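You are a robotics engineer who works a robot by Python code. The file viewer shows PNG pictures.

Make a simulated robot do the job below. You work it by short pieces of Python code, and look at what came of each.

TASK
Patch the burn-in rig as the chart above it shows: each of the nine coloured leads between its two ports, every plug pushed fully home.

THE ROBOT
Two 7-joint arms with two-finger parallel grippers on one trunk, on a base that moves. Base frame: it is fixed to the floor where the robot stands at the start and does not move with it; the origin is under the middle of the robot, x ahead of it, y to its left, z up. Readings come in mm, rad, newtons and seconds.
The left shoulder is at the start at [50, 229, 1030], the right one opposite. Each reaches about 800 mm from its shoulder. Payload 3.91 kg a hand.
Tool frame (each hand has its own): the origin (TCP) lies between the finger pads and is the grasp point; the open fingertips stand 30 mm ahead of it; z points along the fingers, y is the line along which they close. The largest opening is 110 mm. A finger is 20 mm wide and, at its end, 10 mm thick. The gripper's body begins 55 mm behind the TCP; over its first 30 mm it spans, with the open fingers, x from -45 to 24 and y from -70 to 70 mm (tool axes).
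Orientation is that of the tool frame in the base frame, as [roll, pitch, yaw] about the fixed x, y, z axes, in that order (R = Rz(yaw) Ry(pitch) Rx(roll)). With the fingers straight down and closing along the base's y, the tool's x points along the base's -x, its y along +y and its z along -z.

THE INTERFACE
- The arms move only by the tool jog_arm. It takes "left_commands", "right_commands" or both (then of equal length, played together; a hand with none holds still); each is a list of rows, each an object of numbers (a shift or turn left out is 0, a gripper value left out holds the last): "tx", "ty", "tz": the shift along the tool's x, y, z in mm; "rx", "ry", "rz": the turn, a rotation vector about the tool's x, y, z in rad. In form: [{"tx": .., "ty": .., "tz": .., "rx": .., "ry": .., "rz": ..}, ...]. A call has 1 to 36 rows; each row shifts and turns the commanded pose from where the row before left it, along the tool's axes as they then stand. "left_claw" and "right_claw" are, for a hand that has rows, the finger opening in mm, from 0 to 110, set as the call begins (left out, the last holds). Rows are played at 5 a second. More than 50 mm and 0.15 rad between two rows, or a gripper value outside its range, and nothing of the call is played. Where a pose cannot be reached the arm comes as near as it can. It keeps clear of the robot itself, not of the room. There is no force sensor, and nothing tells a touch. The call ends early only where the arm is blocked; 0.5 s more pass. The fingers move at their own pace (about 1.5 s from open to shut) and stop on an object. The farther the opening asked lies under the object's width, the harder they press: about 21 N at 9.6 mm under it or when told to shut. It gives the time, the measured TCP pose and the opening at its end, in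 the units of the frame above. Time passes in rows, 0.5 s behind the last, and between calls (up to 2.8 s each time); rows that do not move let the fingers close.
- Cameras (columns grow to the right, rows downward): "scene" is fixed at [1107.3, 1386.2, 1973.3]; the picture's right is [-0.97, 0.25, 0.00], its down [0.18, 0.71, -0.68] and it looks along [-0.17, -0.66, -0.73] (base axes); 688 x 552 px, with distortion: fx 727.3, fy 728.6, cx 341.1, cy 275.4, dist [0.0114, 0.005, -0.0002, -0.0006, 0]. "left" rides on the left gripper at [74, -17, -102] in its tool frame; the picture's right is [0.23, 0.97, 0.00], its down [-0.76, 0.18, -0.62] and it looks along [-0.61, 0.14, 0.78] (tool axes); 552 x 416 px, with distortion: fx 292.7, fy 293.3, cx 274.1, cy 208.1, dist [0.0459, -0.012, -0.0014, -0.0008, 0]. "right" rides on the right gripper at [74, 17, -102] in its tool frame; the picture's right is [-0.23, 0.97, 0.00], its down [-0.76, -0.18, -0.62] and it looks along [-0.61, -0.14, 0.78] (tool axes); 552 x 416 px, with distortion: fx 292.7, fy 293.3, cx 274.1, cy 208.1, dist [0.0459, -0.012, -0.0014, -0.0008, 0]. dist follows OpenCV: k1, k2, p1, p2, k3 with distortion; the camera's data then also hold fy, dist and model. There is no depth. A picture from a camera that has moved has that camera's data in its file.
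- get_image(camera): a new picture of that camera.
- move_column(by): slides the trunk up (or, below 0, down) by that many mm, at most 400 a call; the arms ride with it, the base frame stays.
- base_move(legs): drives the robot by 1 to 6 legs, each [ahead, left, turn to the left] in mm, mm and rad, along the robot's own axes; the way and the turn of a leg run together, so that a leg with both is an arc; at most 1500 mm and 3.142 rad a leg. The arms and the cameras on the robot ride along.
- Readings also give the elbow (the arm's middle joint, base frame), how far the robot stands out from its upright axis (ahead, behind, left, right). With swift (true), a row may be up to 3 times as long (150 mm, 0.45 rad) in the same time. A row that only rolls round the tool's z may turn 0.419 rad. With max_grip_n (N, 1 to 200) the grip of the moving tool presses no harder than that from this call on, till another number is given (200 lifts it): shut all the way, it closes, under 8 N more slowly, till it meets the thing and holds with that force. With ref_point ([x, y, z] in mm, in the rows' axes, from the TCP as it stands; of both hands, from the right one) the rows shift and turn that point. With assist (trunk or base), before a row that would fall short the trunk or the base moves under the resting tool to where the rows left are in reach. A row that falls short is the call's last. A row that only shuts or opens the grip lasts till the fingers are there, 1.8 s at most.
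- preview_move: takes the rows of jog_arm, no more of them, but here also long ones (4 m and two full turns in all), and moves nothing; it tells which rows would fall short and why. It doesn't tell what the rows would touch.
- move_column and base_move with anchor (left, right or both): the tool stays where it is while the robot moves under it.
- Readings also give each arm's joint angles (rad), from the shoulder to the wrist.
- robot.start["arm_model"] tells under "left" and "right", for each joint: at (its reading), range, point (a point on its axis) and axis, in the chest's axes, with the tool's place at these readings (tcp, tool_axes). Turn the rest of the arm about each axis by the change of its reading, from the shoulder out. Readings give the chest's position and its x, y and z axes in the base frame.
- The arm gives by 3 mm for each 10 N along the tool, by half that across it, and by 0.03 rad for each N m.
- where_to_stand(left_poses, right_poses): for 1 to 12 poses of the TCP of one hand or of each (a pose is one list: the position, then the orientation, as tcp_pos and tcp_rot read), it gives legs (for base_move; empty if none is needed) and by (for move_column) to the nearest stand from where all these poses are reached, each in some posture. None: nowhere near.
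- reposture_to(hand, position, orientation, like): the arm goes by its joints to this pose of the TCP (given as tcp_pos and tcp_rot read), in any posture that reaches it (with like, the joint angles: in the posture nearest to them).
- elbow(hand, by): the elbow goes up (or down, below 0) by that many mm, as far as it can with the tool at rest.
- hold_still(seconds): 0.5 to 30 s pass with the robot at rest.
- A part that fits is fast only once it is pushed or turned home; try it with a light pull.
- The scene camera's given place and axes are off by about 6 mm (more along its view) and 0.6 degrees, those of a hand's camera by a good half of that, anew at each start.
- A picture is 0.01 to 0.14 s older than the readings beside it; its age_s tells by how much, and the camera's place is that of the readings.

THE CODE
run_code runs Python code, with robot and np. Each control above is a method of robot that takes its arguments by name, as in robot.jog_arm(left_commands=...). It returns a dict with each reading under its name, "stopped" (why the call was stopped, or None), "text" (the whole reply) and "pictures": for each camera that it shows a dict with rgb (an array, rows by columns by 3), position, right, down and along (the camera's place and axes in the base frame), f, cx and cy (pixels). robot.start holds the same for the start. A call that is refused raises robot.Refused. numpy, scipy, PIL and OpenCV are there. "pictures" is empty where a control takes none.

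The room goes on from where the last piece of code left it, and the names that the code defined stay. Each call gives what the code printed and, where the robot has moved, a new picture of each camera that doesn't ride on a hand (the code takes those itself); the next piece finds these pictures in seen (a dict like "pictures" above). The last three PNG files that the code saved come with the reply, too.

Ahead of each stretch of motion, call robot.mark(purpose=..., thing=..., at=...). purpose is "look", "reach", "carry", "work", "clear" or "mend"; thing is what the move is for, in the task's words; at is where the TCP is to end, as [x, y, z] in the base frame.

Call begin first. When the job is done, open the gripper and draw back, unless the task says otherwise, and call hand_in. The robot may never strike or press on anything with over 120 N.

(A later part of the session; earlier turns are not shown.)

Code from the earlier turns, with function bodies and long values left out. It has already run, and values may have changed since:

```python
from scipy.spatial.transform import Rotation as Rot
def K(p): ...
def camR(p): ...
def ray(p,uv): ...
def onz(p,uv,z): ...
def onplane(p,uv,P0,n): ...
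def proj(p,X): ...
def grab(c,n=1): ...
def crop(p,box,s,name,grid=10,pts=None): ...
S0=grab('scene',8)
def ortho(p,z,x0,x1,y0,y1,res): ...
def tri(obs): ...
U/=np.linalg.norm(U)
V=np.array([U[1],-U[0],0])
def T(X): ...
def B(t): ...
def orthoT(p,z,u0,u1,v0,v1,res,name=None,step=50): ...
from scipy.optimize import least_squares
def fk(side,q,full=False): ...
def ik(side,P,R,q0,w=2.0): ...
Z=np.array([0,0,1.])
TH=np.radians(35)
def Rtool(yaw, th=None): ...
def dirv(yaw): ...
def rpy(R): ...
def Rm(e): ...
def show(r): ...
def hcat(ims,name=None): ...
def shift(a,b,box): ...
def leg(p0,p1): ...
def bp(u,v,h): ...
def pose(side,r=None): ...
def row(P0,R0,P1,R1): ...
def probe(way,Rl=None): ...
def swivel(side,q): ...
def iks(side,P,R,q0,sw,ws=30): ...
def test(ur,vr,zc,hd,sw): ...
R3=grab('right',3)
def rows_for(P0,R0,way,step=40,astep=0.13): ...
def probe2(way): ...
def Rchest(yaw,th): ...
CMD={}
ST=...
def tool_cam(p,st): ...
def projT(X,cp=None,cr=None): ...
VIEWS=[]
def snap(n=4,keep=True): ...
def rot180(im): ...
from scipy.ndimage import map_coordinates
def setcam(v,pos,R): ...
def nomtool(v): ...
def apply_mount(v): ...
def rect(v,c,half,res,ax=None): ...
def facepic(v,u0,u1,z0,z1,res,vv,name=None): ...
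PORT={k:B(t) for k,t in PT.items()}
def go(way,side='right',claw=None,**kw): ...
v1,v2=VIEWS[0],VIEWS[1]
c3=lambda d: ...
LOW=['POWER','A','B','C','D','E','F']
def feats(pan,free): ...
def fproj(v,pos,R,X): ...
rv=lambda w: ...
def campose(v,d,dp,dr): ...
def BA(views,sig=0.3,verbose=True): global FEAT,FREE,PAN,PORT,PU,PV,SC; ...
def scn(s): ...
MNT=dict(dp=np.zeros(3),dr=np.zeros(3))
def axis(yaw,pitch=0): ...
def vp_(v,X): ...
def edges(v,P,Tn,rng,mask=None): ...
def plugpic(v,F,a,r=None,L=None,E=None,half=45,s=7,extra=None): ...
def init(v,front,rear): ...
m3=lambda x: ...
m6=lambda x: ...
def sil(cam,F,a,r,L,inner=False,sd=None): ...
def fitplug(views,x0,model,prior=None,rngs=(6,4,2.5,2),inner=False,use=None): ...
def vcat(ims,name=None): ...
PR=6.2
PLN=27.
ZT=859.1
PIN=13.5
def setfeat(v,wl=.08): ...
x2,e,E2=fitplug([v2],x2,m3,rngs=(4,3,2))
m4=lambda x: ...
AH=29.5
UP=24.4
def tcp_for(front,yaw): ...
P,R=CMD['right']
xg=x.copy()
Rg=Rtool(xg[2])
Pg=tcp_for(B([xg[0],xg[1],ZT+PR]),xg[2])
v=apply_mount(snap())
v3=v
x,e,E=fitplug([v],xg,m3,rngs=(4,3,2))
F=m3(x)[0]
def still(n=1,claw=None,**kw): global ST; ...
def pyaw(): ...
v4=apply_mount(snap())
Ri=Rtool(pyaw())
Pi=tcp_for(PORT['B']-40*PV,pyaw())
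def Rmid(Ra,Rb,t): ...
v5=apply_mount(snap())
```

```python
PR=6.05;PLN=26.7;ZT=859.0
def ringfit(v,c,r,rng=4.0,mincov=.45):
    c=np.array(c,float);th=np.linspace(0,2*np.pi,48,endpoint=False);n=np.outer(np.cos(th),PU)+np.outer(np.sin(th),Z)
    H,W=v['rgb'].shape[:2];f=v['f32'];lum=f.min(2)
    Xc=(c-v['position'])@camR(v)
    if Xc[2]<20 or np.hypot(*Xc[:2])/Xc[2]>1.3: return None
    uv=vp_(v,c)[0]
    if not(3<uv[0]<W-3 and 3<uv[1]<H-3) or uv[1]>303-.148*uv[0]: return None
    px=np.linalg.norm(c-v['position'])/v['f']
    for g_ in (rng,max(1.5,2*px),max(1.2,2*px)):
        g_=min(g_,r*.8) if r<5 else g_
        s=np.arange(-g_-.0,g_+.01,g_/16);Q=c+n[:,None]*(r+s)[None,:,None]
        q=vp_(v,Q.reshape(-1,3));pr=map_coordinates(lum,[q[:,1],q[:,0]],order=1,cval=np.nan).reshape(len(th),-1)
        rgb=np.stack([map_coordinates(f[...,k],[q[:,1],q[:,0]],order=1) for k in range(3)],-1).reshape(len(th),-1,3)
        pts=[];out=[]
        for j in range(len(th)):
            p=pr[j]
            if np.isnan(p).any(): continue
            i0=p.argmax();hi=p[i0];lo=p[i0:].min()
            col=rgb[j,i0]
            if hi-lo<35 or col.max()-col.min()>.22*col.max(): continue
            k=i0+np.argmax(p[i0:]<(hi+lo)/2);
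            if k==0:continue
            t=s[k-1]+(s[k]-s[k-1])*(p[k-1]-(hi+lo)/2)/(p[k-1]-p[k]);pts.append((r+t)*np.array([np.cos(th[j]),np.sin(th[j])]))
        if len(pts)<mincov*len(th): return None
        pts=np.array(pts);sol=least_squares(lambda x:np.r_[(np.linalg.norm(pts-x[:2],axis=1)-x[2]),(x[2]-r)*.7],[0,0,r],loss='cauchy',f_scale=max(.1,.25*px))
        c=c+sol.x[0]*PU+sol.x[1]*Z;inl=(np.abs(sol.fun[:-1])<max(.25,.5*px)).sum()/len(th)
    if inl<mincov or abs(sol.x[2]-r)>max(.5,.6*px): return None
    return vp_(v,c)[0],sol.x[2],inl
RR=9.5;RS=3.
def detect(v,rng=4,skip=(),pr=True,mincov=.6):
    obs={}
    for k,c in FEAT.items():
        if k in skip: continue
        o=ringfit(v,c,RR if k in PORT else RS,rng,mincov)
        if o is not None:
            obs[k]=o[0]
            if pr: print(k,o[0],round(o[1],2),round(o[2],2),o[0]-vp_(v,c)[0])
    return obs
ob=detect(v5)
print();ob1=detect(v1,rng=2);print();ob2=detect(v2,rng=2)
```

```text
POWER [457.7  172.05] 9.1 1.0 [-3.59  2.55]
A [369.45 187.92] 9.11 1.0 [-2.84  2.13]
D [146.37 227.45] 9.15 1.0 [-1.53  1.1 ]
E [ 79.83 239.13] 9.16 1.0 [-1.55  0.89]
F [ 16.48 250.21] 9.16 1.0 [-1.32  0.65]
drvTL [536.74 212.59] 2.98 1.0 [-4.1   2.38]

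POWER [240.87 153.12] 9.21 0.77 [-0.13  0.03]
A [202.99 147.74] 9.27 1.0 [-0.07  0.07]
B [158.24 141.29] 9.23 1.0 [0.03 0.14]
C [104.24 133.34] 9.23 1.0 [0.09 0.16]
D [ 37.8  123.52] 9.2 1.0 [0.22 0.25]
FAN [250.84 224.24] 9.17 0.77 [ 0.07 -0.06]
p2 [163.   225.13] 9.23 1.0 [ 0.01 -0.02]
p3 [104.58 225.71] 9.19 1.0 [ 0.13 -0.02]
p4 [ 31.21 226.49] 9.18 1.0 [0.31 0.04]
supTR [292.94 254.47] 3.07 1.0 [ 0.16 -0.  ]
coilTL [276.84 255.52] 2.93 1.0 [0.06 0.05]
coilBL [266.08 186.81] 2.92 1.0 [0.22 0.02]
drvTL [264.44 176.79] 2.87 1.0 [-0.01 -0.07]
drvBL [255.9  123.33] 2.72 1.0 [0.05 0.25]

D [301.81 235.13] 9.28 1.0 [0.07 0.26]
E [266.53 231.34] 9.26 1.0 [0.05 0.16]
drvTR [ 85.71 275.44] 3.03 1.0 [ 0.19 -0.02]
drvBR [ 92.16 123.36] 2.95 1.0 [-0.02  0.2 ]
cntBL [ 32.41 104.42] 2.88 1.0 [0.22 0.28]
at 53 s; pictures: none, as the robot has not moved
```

```python
RR=9.15
v1['obs'].update(ob1);v2['obs'].update(ob2);v5['obs']=ob
v5['obs'].update(c3(dict(drvBL=(1463,263),supBR=(1599,233))))
BA([R3,v1,v2,v5],sig=.15)
v5['obs'].update(detect(v5,rng=2,pr=False));BA([R3,v1,v2,v5],sig=.15,verbose=False)
def handframe(v):
    # axes of the nominal plug in the hand: along, left, up
    x,y,z=v['R'].T;a=np.sin(TH)*z-np.cos(TH)*x;up=-np.cos(TH)*z-np.sin(TH)*x
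    return np.array([a,np.cross(up,a),up]).T
def inhand(v,x0=(AH,0,-UP,0,0),sd=(.7,.3,.5,.03,.008),wl=.25,rngs=(3,2,1.5)):
    H=handframe(v);setfeat(v,wl)
    def model(x):
        a=H@np.array([np.cos(x[3])*np.cos(x[4]),np.sin(x[4]),np.sin(x[3])]);g=v['P']+H@np.array([x[0]-18,x[1],x[2]])
        return g+18*a,a,PR,PLN
    def use(P,tag):
        uv=vp_(v,P);edge=283.3+np.maximum(uv[:,1]-150,0)*.035
        return (uv[:,0]<edge-2.5)
    x,e,E=fitplug([v],x0,model,prior=lambda y:(y-np.array(x0))/np.array(sd)*2,rngs=rngs,inner=False,use=use)
    return x,e,E,model(x)
apply_mount(v4);ims=[]
for v in (v4,v5):
    x,e,E,m=inhand(v);print(x[:3],np.degrees(x[3:]),e);ims.append(plugpic(v,*m,E=E[0],half=35,s=11))
hcat(ims,'a.png')
F,a=m[:2];tip=F+PIN*a;print('tip-port',(tip-PORT['B'])@np.array([PU,PV,Z]).T,'axis',a@np.array([PU,PV,Z]).T)
print(T(v5['P']),T(CMD['right'][0]))
```

```text
mount [-1.12  0.29  2.41] +- [0.48 0.5  0.67] [-0.31 -0.11  0.15] scene [ 1.84  0.32 -0.49] [ 0.07  0.75 -0.6 ]
panel [552.06 338.37 918.7    0.87  52.87  99.88] +- [0.8  0.74 0.66 0.94 0.12 0.25]
rms [0.22, 1.14, 0.09, 0.05, 0.04, 0.04]
fing [ 0.09 -0.78  1.01  1.04 -0.29 -0.11 -0.76  1.95  1.23 -1.49  1.44  0.35 -2.18 -0.56]
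[ 2.1  -0.54 -0.05] [-0.07  0.02  0.01]
[-0.29 -0.68  0.71] [-0.01  0.05 -0.04]
[ 0.22  0.04 -0.41] [ 0.16 -0.05 -0.04]
[-0.06  0.65 -0.24] [-0.08  0.05  0.03]
mount [-1.1   0.29  2.43] +- [0.48 0.5  0.67] [-0.32 -0.11  0.15] scene [ 1.79  0.33 -0.31] [ 0.07  0.75 -0.6 ]
panel [552.05 338.36 918.73   0.87  52.87  99.87] +- [0.8  0.74 0.66 0.94 0.12 0.25]
rms [0.22, 1.14, 0.09, 0.05, 0.04, 0.05]
[ 29.32  -0.12 -24.1 ] [0.22 0.26] 0.15314942996223896
[ 29.31  -0.02 -24.41] [0.79 0.9 ] 0.0887351380101737
tip-port [  0.54 -29.5   -4.05] axis [0.02 1.   0.02]
[447.49 266.65 938.43] [448.47 269.68 942.44]
at 53 s; pictures: a.png
```

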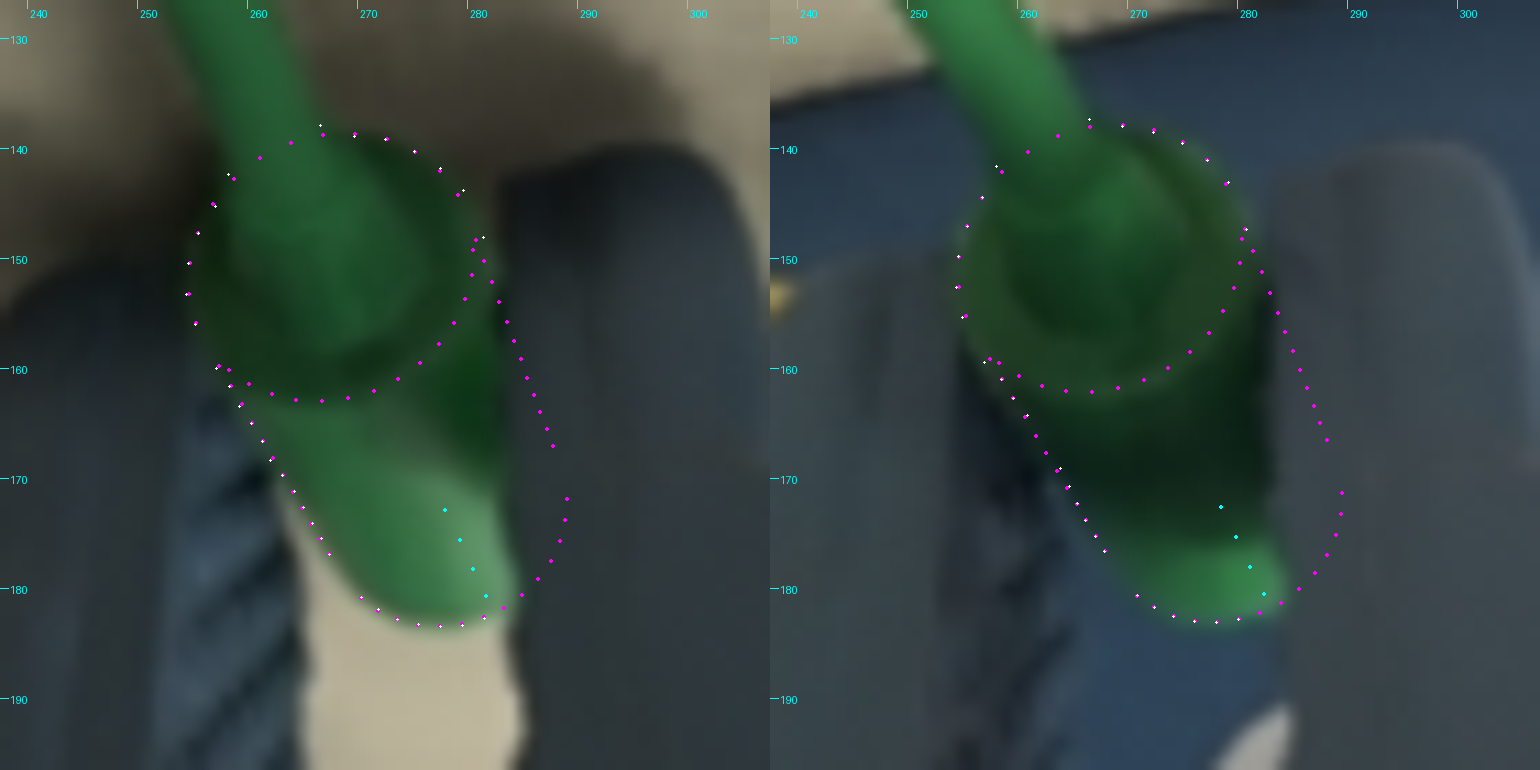

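```python
def PB(): return np.array([PU,PV,Z]).T
def locate(v,rng=4,skip=(),sp=1.2):
    apply_mount(v);d=np.zeros(6)
    for rg in (rng,2):
        obs=detect(v,rg,skip,pr=False)
        if not obs: print('no marks');break
        X=np.array([FEAT[k] for k in obs]);uv=np.array(list(obs.values()));w=np.array([.1 if k in PORT else .2 for k in obs])[:,None]
        def f(d):
            pos,R,_,_=campose(v,d,MNT['dp'],MNT['dr']);return np.r_[((fproj(v,pos,R,X)-uv)/w).ravel(),d[:3]/sp,d[3:]/.0025]
        s=least_squares(f,d,loss='soft_l1',f_scale=2,x_scale=[1,1,1,.003,.003,.003]);d=s.x
        pos,R,v['P'],v['R']=campose(v,d,MNT['dp'],MNT['dr']);setcam(v,pos,R);v['obs']=obs;v['d']=d
    if obs: print('marks',list(obs),'rms',round(float(np.sqrt(((vp_(v,X)-uv)**2).mean())),2),'d',d[:3]@PB(),np.degrees(d[3:]))
    v['cmd']=CMD.get('right')
    return v
def rel(d,n=None,step=45,claw=None):
    P,R=CMD['right'];return go([(P+PB()@np.array(d,float),R)],step=step,claw=claw)
def tiperr(v,port,hx=None):
    x,e,E,m=inhand(v) if hx is None else inhand(v,hx)
    F,a=m[:2];d=(F+PIN*a-PORT[port])@PB()
    print('in hand',x[:3],np.degrees(x[3:]),round(e,2),'| tip-port',d,'axis deg',np.degrees((a@PB())[[0,2]]))
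    return d,x,E,m
robot.mark(purpose="work",thing="green plug into port B",at=list(tcp_for(PORT['B'],pyaw())))
rel([-.4,25.5,4.05],step=15)
v=locate(snap());d,hx,E,m=tiperr(v,'B')
def portpic(v,port,m,E,name='a.png'):
    th=np.linspace(0,2*np.pi,24,endpoint=False);ring=PORT[port]+RR*(np.outer(np.cos(th),PU)+np.outer(np.sin(th),Z))
    hcat([crop(v,(0,0,552,300),2,None,grid=0),plugpic(v,*m,E=E[0],half=38,s=8,extra=np.vstack([ring,PORT[port]]))],name)
portpic(v,'B',m,E)
```

```text
t 53.6 tcp [443.7 293.  942.7] err [-3.98 -2.17 -3.79] rot err [-0.33  0.06  0.11] w 12.1 q [1.121, 1.208, -1.286, 1.972, 0.801, -1.255, 1.211]
marks ['POWER', 'A', 'C', 'D', 'E', 'drvBL'] rms 0.05 d [ 1.42 -0.96  0.32] [-0.05  0.03  0.02]
in hand [ 29.26  -0.03 -24.41] [0.54 0.91] 0.1 | tip-port [-1.09 -3.64  0.28] axis deg [1.17 0.79]
at 54 s; pictures: scene, a.png
```

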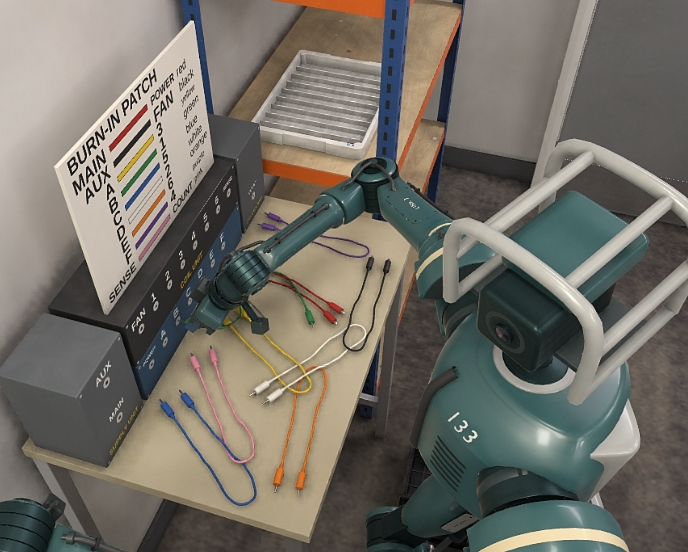

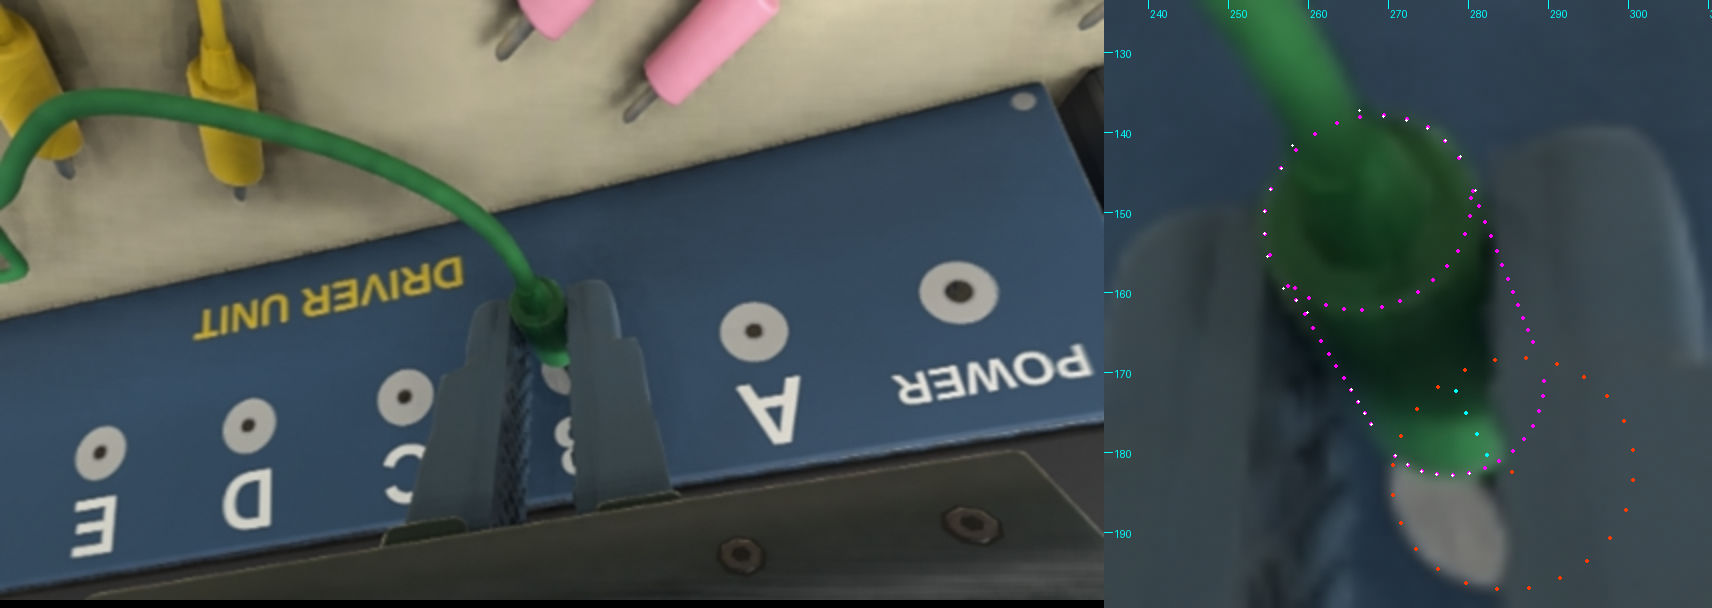

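```python
rel([1.1,2.1,-.28])
v=locate(snap());d,hx,E,m=tiperr(v,'B')
```

```text
t 54.4 tcp [445.15 294.23 942.8 ] err [-3.6  -3.06 -3.41] rot err [-0.4   0.04  0.13] w 12.1 q [1.122, 1.199, -1.286, 1.963, 0.799, -1.257, 1.21]
marks ['POWER', 'A', 'C', 'D', 'E', 'drvBL'] rms 0.05 d [ 1.18 -0.1  -0.36] [-0.1  -0.02  0.05]
in hand [ 29.26  -0.02 -24.41] [0.61 0.77] 0.1 | tip-port [ 0.41 -1.52  0.49] axis deg [0.99 0.93]
at 54 s; pictures: scene
```

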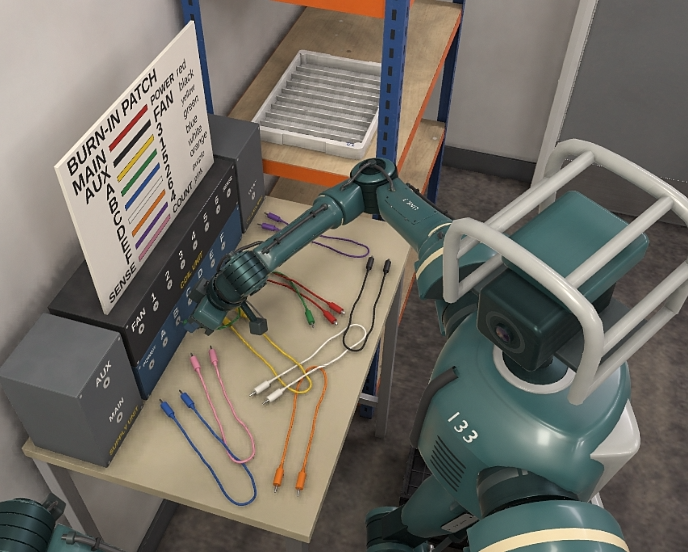

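```python
rel([-.3,7,-.5],step=4)
v=locate(snap());d,hx,E,m=tiperr(v,'B');portpic(v,'B',m,E)
```

```text
t 55.2 tcp [444.62 299.7  944.1 ] err [-3.72 -4.58 -1.61] rot err [-0.4   0.04  0.13] w 12.1 q [1.126, 1.19, -1.283, 1.939, 0.806, -1.25, 1.194]
marks ['POWER', 'A', 'C', 'D', 'E', 'drvBL'] rms 0.06 d [ 1.    0.3  -1.23] [-0.08 -0.05  0.04]
in hand [ 29.15  -0.04 -24.37] [0.59 0.59] 0.12 | tip-port [0.25 4.29 1.17] axis deg [0.87 0.93]
at 55 s; pictures: scene, a.png
```

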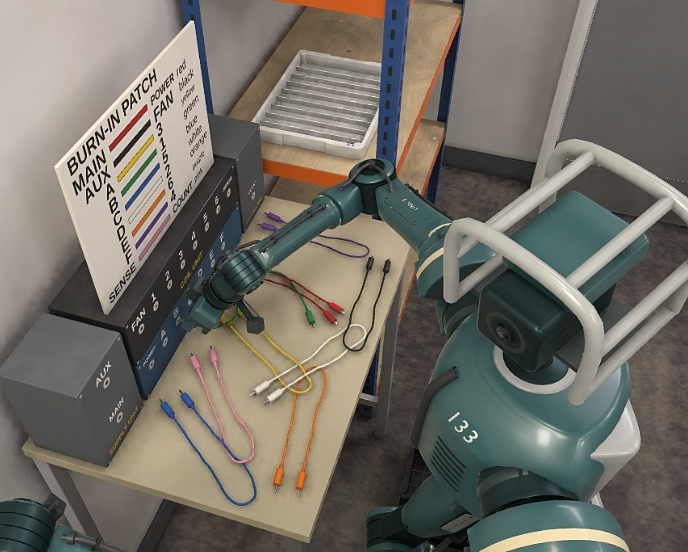

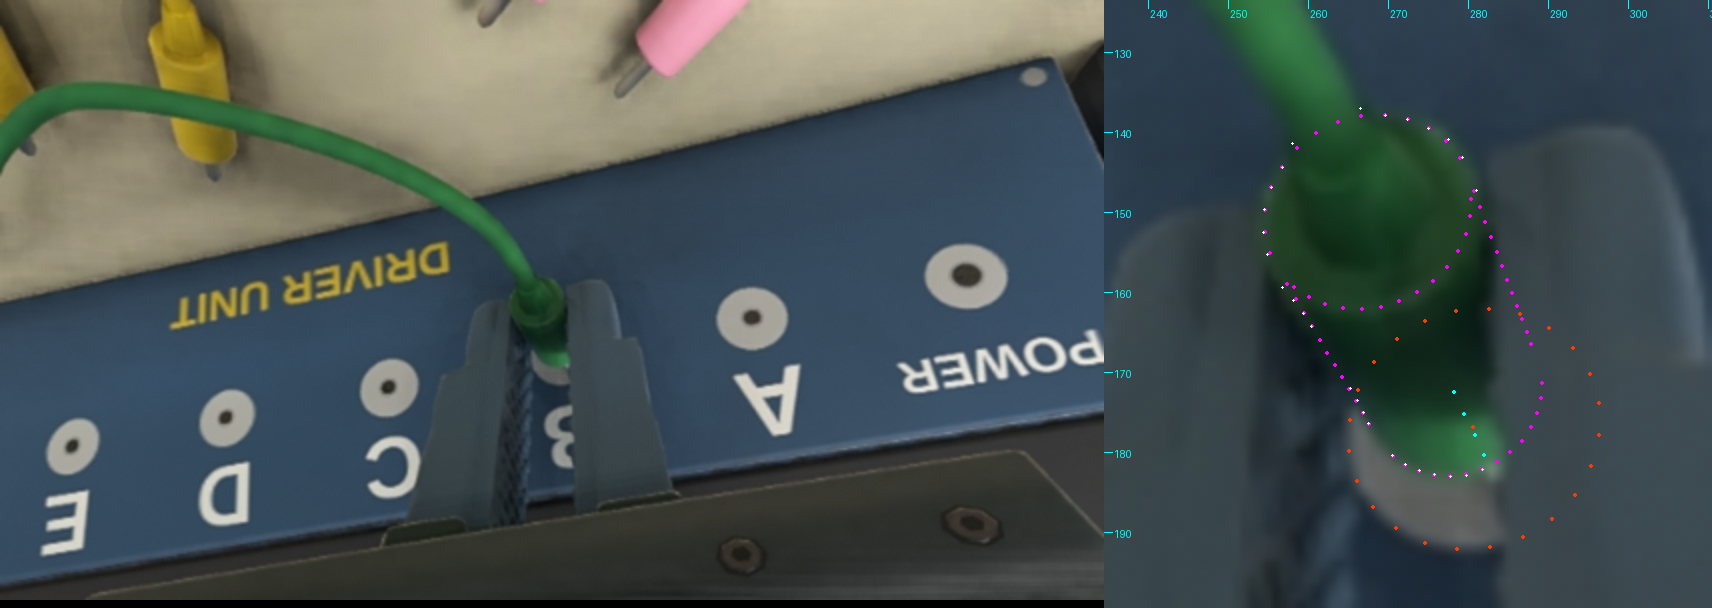

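```python
rel([0,10,.3],step=4)
v=locate(snap());d,hx,E,m=tiperr(v,'B');portpic(v,'B',m,E)
```

```text
t 56.1 tcp [444.3  308.21 944.5 ] err [-3.89 -6.07 -1.51] rot err [-0.28  0.5  -0.02] w 12.1 q [1.131, 1.171, -1.278, 1.899, 0.822, -1.248, 1.166]
marks ['POWER', 'A', 'C', 'D', 'E', 'drvBL'] rms 0.07 d [ 1.03 -0.6   1.3 ] [-0.07 -0.1   0.03]
in hand [ 28.99  -0.07 -24.33] [1.04 0.19] 0.17 | tip-port [ 0.23 11.65  1.22] axis deg [0.4  0.88]
at 56 s; pictures: scene, a.png
```

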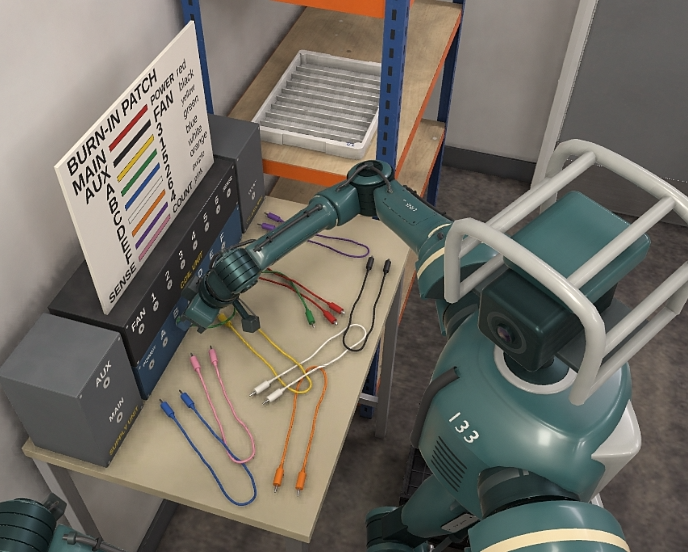

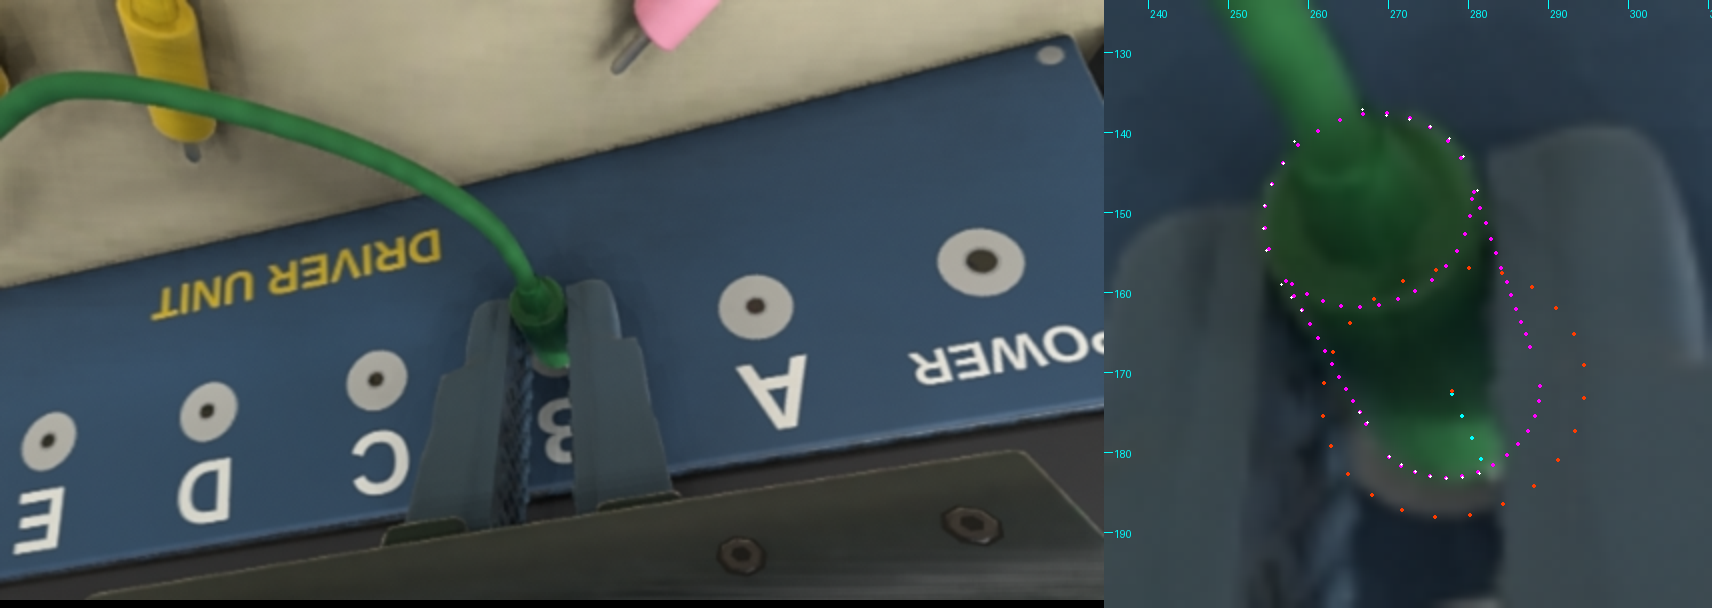

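```python
vhome=v
def facegap(v,port,m):
    # slide the fitted face along its sight ray onto the port's axis; returns gap to the ring and sideways miss
    F=m[0];c=v['position'];r_=(F-c)/np.linalg.norm(F-c);d=(F-PORT[port])@PB();rr=r_@PB();s=-d[2]/rr[2]
    q=d+s*rr;print('gap',round(-q[1],2),'side',round(q[0],2),'range bias',round(s,2));return -q[1]
facegap(v,'B',m)
robot.mark(purpose="work",thing="green plug in port B, light pull",at=list(CMD['right'][0]-5*PV))
rel([0,-5,0],step=3)
v=locate(snap());d,hx,E,m=tiperr(v,'B');facegap(v,'B',m);print((v['P']-vhome['P'])@PB());portpic(v,'B',m,E)
```

```text
gap -0.46 side -0.14 range bias 2.53
t 56.7 tcp [444.33 308.07 944.2 ] err [-3.93 -1.21 -1.81] rot err [-0.36  0.01  0.11] w 12.1 q [1.127, 1.176, -1.278, 1.909, 0.81, -1.246, 1.176]
marks ['POWER', 'A', 'C', 'D', 'E', 'drvBL'] rms 0.05 d [-0.44 -0.12 -1.18] [-0.01  0.    0.04]
in hand [ 28.95  -0.07 -24.31] [1.09 0.21] 0.17 | tip-port [ 0.24 11.59  1.31] axis deg [0.45 1.42]
gap -0.37 side -0.13 range bias 2.49
[-0.03 -0.22 -0.33]
at 57 s; pictures: scene, a.png
```

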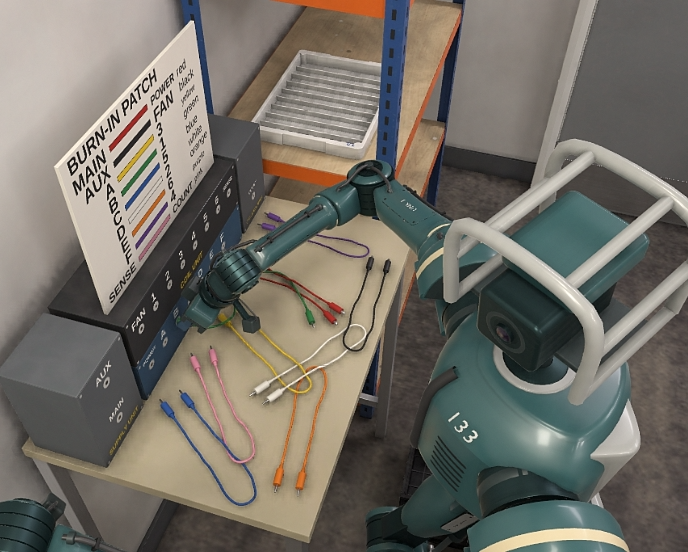

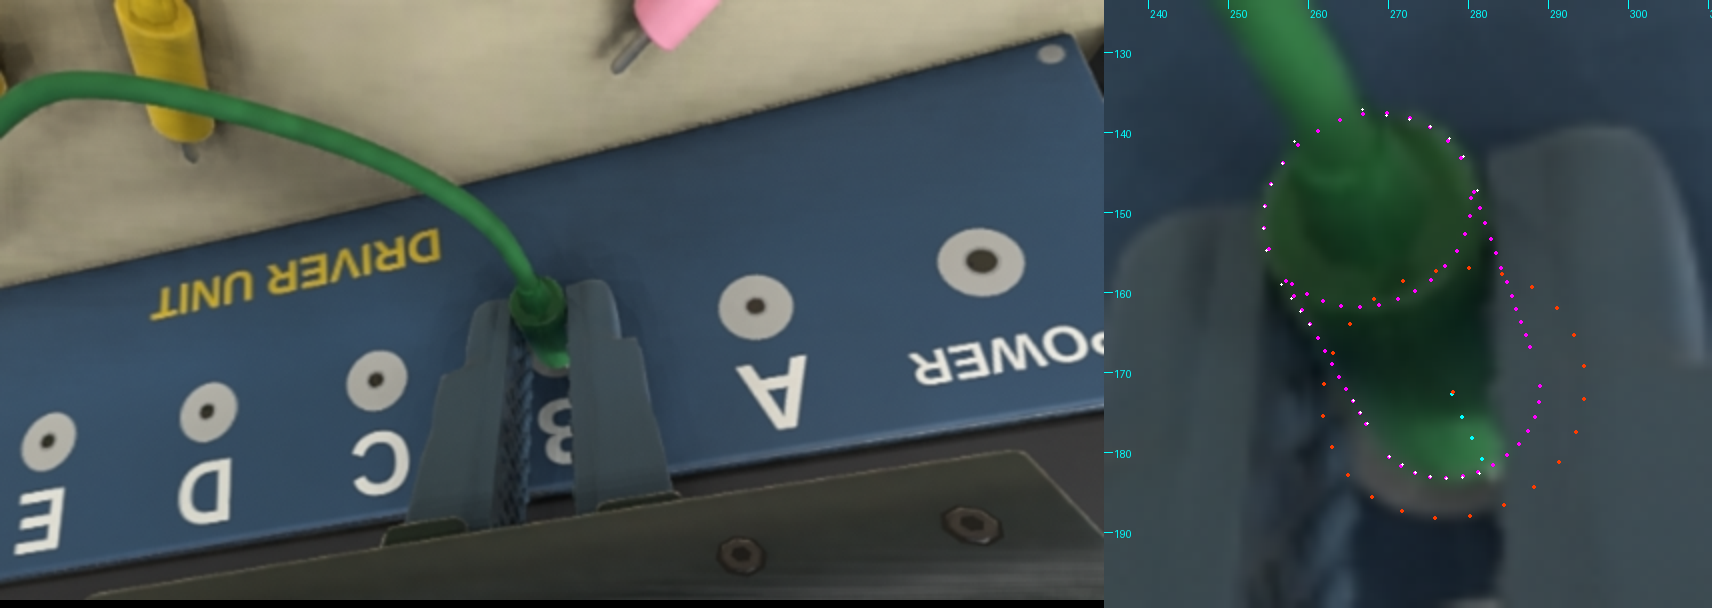

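```python
PR=6.15;PLN=27.1;ZT=858.7
LOG=[]
for q in VIEWS:
    if q.get('cmd') is not None: print((q['P']-q['cmd'][0])@PB(),np.degrees(Rot.from_matrix(q['R']@q['cmd'][1].T).as_rotvec())@PB())
P,R=CMD['right'];CMD['right']=(P+PB()@np.array([-2.0,-2.7,-3.3]),rv(np.radians([-.44,.06,.1]))@R)
def release(way,claw=24,**kw):
    global ST
    P,R=CMD['right'];rows,P1,R1=rows_for(P,R,way,kw.get('step',40),.14)
    rows=[dict(tx=0.)]+rows
    t=robot.preview_move(right_commands=rows)['text']
    if 'every row' not in t: print('NOT MOVED',t);return
    ST=robot.jog_arm(right_commands=rows,right_claw=float(claw))
    if ST['stopped'] or 'short' in ST['text']: print('!!',ST['text']);CMD['right']=None
    else: CMD['right']=(P1,R1)
    p,r_=pose('right');print('t',ST['t'],'tcp',T(p),'err',T(p)-T(P1),'w',ST['right_width'],'q',ST['right_joint angles'])
P,R=CMD['right']
Rg=Rtool(-.7);Ph=B([560,215,965])
robot.mark(purpose="clear",thing="green plug in port B",at=list(Ph))
release([(P-35*R[:,2],R,20),(Ph,Rg)])
v=locate(snap())
S=scn(grab('scene',4))
orthoT(S,ZT+4,-30,780,-40,380,0.55,'a.png');crop(v,(0,0,552,300),3,'b.png',grid=20)
```

```text
[-2.29 -2.59 -3.56] [-0.26 -0.35  0.08]
[-1.8  -2.6  -3.16] [-0.33 -0.35  0.03]
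[-1.6  -3.69 -2.02] [-0.34 -0.31  0.1 ]
[-1.29 -5.96 -2.18] [ 0.16 -0.4   0.03]
[-1.32 -1.18 -2.51] [-0.33 -0.37  0.04]
t 59.2 tcp [559.   215.49 966.9 ] err [-1.    0.49  1.9 ] w 24.2 q [1.293, 0.677, -1.407, 1.932, 0.86, -2.009, 2.147]
marks ['POWER', 'B', 'C', 'COUNT', 'supBR', 'coilBL', 'drvTL', 'drvBL'] rms 0.08 d [ 1.48  0.12 -0.18] [-0.1   0.04 -0.04]
at 59 s; pictures: scene, a.png, b.png
```

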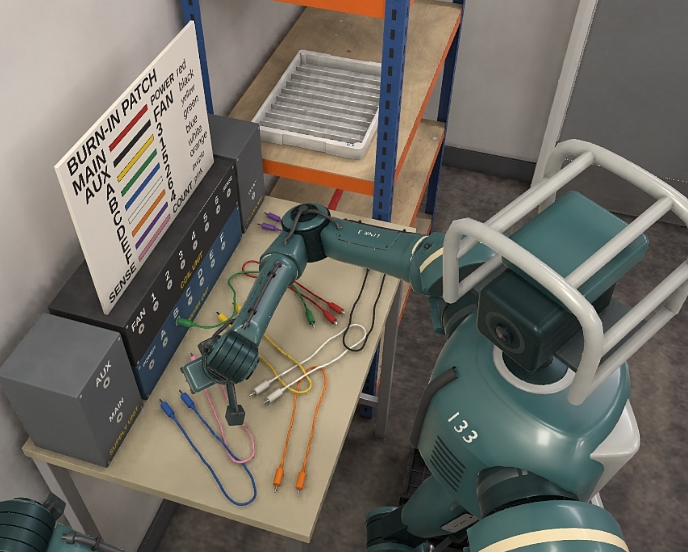

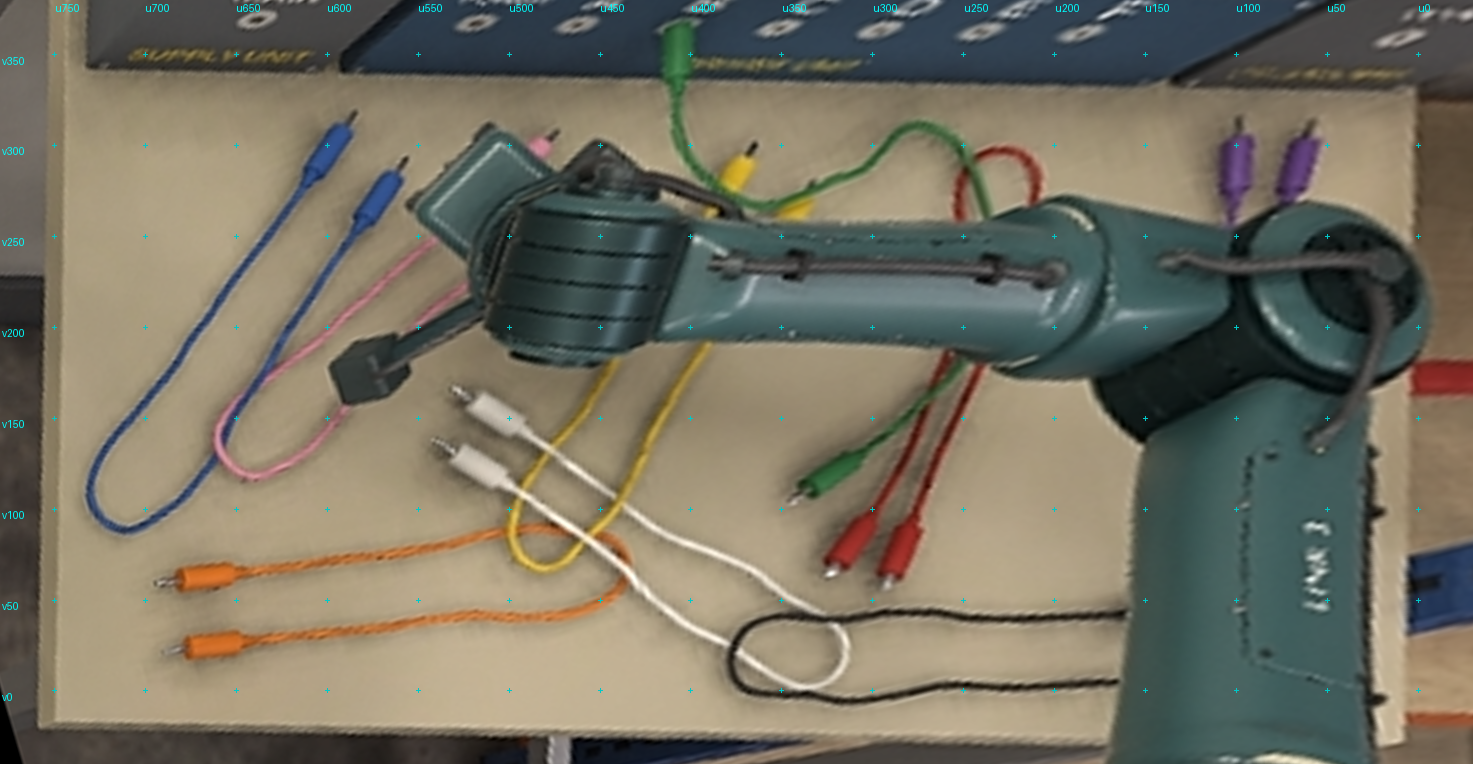

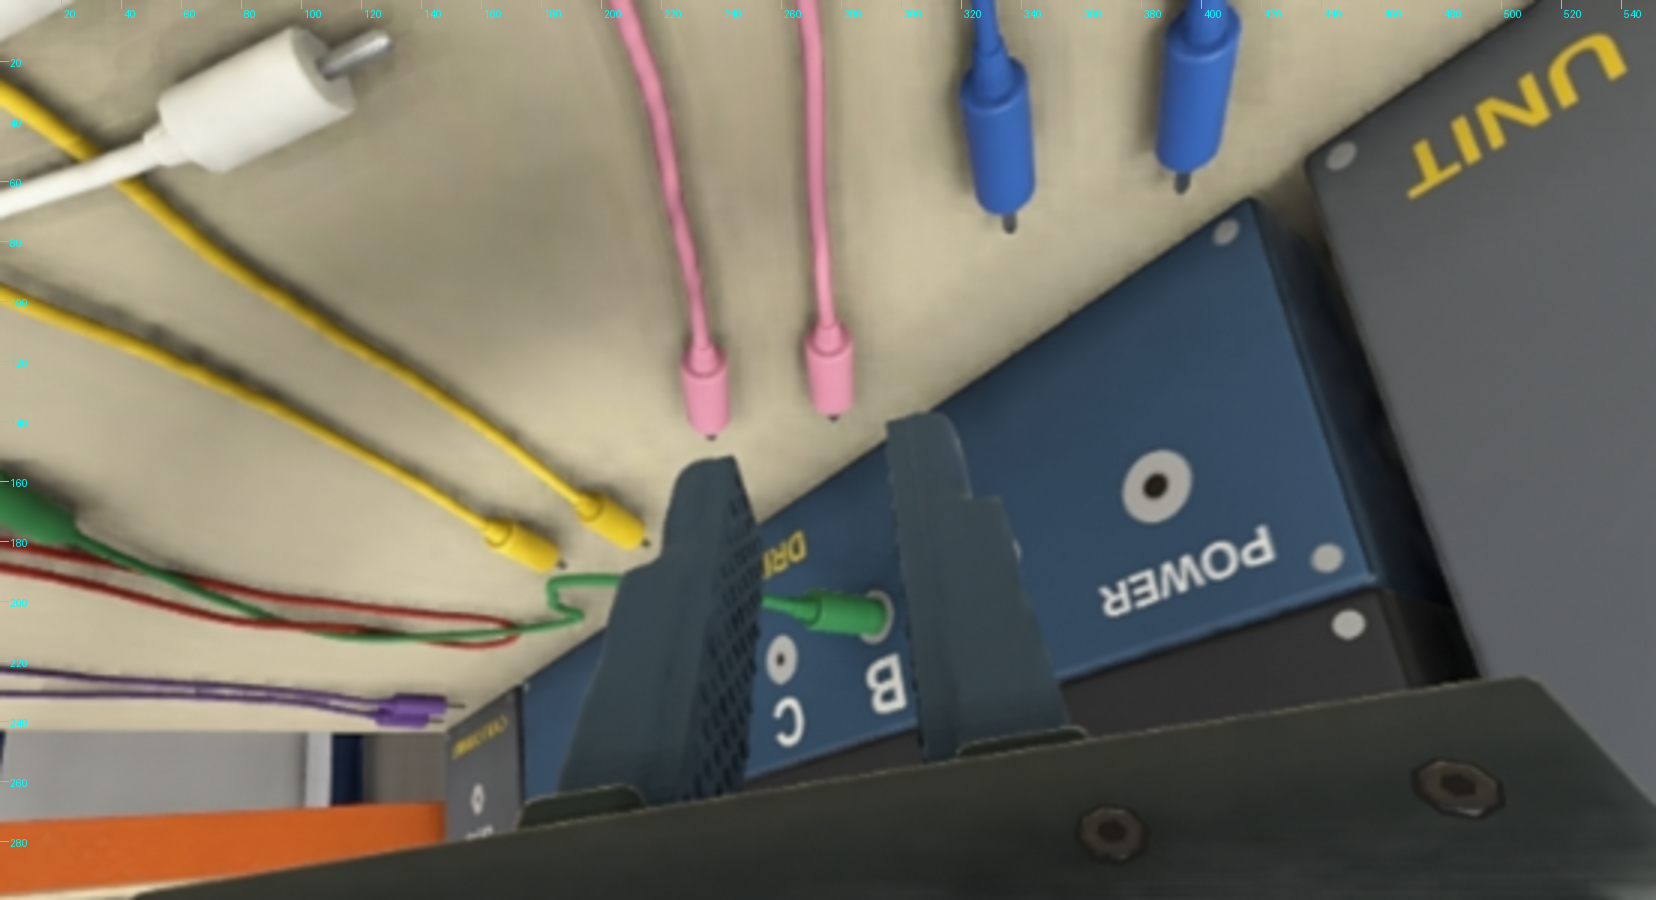

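```python
ZT=858.4;AH=30.;UP=23.6
def sync(v,rot=.3):
    P,R=CMD['right'] or (v['P'],v['R']);w=Rot.from_matrix(v['R']@R.T).as_rotvec()
    print('sync',(v['P']-P)@PB(),np.degrees(w)@PB());CMD['right']=(v['P'].copy(),rv(rot*w)@R)
def findplug(v,front,rear,wl=.12,rngs=(4,3,2),name='a.png'):
    setfeat(v,wl);x=init(v,front,rear);x,e,E=fitplug([v],x,m3,rngs=rngs)
    print('plug',x[:2],round(np.degrees(x[2]),1),round(e,2));return x,plugpic(v,*m3(x),E=E[0],half=35,s=8)
v6=v;sync(v)
xg,im=findplug(v,(235.5,137),(234.5,121))
Rg=Rtool(xg[2]);Pg=tcp_for(B([xg[0],xg[1],ZT+PR]),xg[2])
robot.mark(purpose="reach",thing="pink lead",at=list(Pg))
def descend(xg,pre=(),claw=24):
    Rg=Rtool(xg[2]);Pg=tcp_for(B([xg[0],xg[1],ZT+PR]),xg[2])
    return go(list(pre)+[(Pg-22*Rg[:,2],Rg,35),(Pg,Rg,11)],claw=claw)
def checkgrip(xg,wl=.12):
    v=locate(snap());setfeat(v,wl);H=handframe(v)
    x,e,E=fitplug([v],xg,m3,rngs=(4,3,2));F,a=m3(x)[:2];r_=(F-v['P'])@H
    print('plug',x[:2],round(np.degrees(x[2]),1),round(e,2),'in hand',r_,'yaw',round(np.degrees((a@H)[1]),1),'tcp z',round(v['P'][2],1))
    return v,x,hcat([crop(v,(60,0,490,300),2,None,grid=0),plugpic(v,*m3(x),E=E[0],half=43,s=7)])
descend(xg)
v,x,im2=checkgrip(xg);vcat([im,im2],'a.png')
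```

```text
sync [1.9  0.79 0.28] [-0.17 -0.15 -0.25]
plug [456.59 273.08] -55.7 0.1
t 60.5 tcp [480.6  254.59 890.2 ] err [-0.76 -1.56  2.05] rot err [-0.24  0.01  0.38] w 23.5 q [1.258, 0.81, -1.566, 1.751, 0.848, -1.794, 2.258]
no marks
plug [455.55 271.33] -55.5 0.29 in hand [ 29.27  -0.82 -24.78] yaw -0.1 tcp z 889.2
at 61 s; pictures: scene, a.png
```

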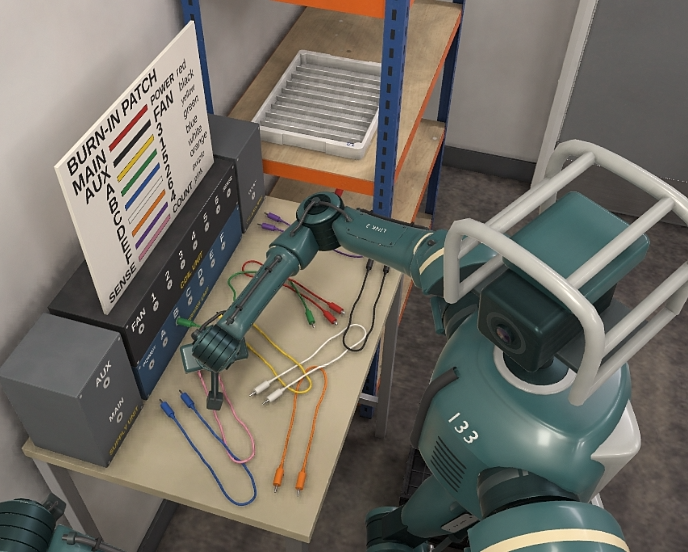

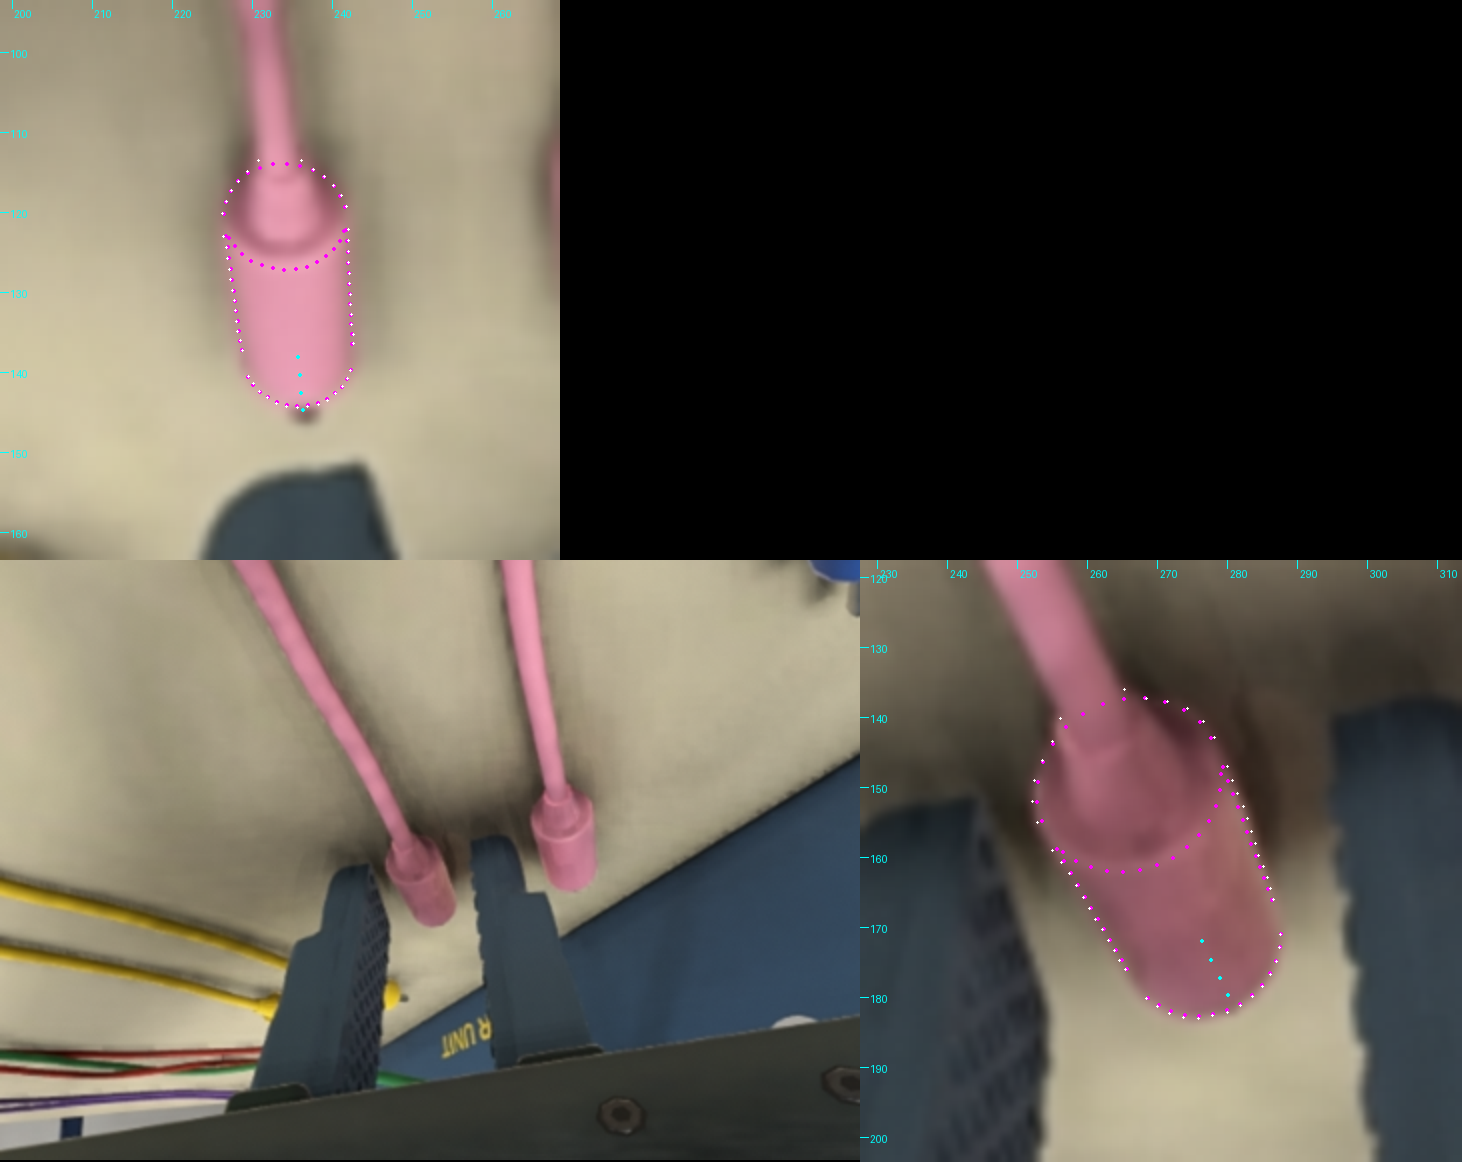

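```python
UP=24.3;AH=30.3
def tcp_for(front,yaw,up=None): return np.array(front)-AH*dirv(yaw)+(UP if up is None else up)*Z
def standoff(port,s): return tcp_for(PORT[port]-(PIN+s)*PV,pyaw(),25.2)
still(1,claw=0)
vg=apply_mount(snap())
P,R=CMD['right'];Ri=Rtool(pyaw());Pi=standoff('COUNT',10)
robot.mark(purpose="carry",thing="pink lead, to port COUNT",at=list(Pi))
go([(P+35*Z-10*V,R,30),(B([400,185,960]),Rmid(R,Ri,.1)),(B([230,175,960]),Rmid(R,Ri,.3)),(B([110,205,955]),Rmid(R,Ri,.7)),(Pi-28*PV,Ri),(Pi,Ri,15)],step=32)
HX=(30.6,-.2,-25.1,0,0)
def inhand(v,x0=HX,sd=(1.2,.25,.35,.03,.008),wl=.25,rngs=(3,2,1.5)):
    H=handframe(v);setfeat(v,wl)
    def model(x):
        a=H@np.array([np.cos(x[3])*np.cos(x[4]),np.sin(x[4]),np.sin(x[3])]);g=v['P']+H@np.array([x[0]-18,x[1],x[2]])
        return g+18*a,a,PR,PLN
    def use(P,tag):
        uv=vp_(v,P);edge=283.3+np.maximum(uv[:,1]-150,0)*.035
        return (uv[:,0]<edge-2.5)
    x,e,E=fitplug([v],x0,model,prior=lambda y:(y-np.array(HX))/np.array(sd)*2,rngs=rngs,inner=False,use=use)
    return x,e,E,model(x)
print('green check',inhand(vhome)[0]);tiperr(vhome,'B');facegap(vhome,'B',inhand(vhome)[3])
v=locate(snap());d,hx,E,m=tiperr(v,'COUNT');portpic(v,'COUNT',m,E)
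S=scn(grab('scene',4));orthoT(S,ZT+4,-30,780,-40,380,0.55,'b.png')
```

```text
t 61.3 w 11.8 None
t 66.0 tcp [ 66.97 279.91 942.6 ] err [-2.81  0.38 -1.8 ] rot err [-0.18  0.03  0.22] w 11.8 q [1.318, 1.768, -1.637, 1.358, 1.758, -0.665, -0.117]
green check [ 30.42  -0.25 -24.87   0.01   0.  ]
in hand [ 30.42  -0.25 -24.87] [0.55 0.16] 0.17 | tip-port [ 0.04 13.08  0.41] axis deg [0.37 0.39]
gap -0.31 side -0.14 range bias 0.79
marks ['drvTR', 'drvBR', 'cntBL'] rms 0.04 d [ 1.91 -0.94  0.28] [ 0.13 -0.02  0.03]
in hand [ 28.73  -0.27 -24.94] [0.77 0.03] 0.18 | tip-port [  0.04 -10.13  -0.98] axis deg [0.22 0.86]
at 66 s; pictures: scene, a.png, b.png
```

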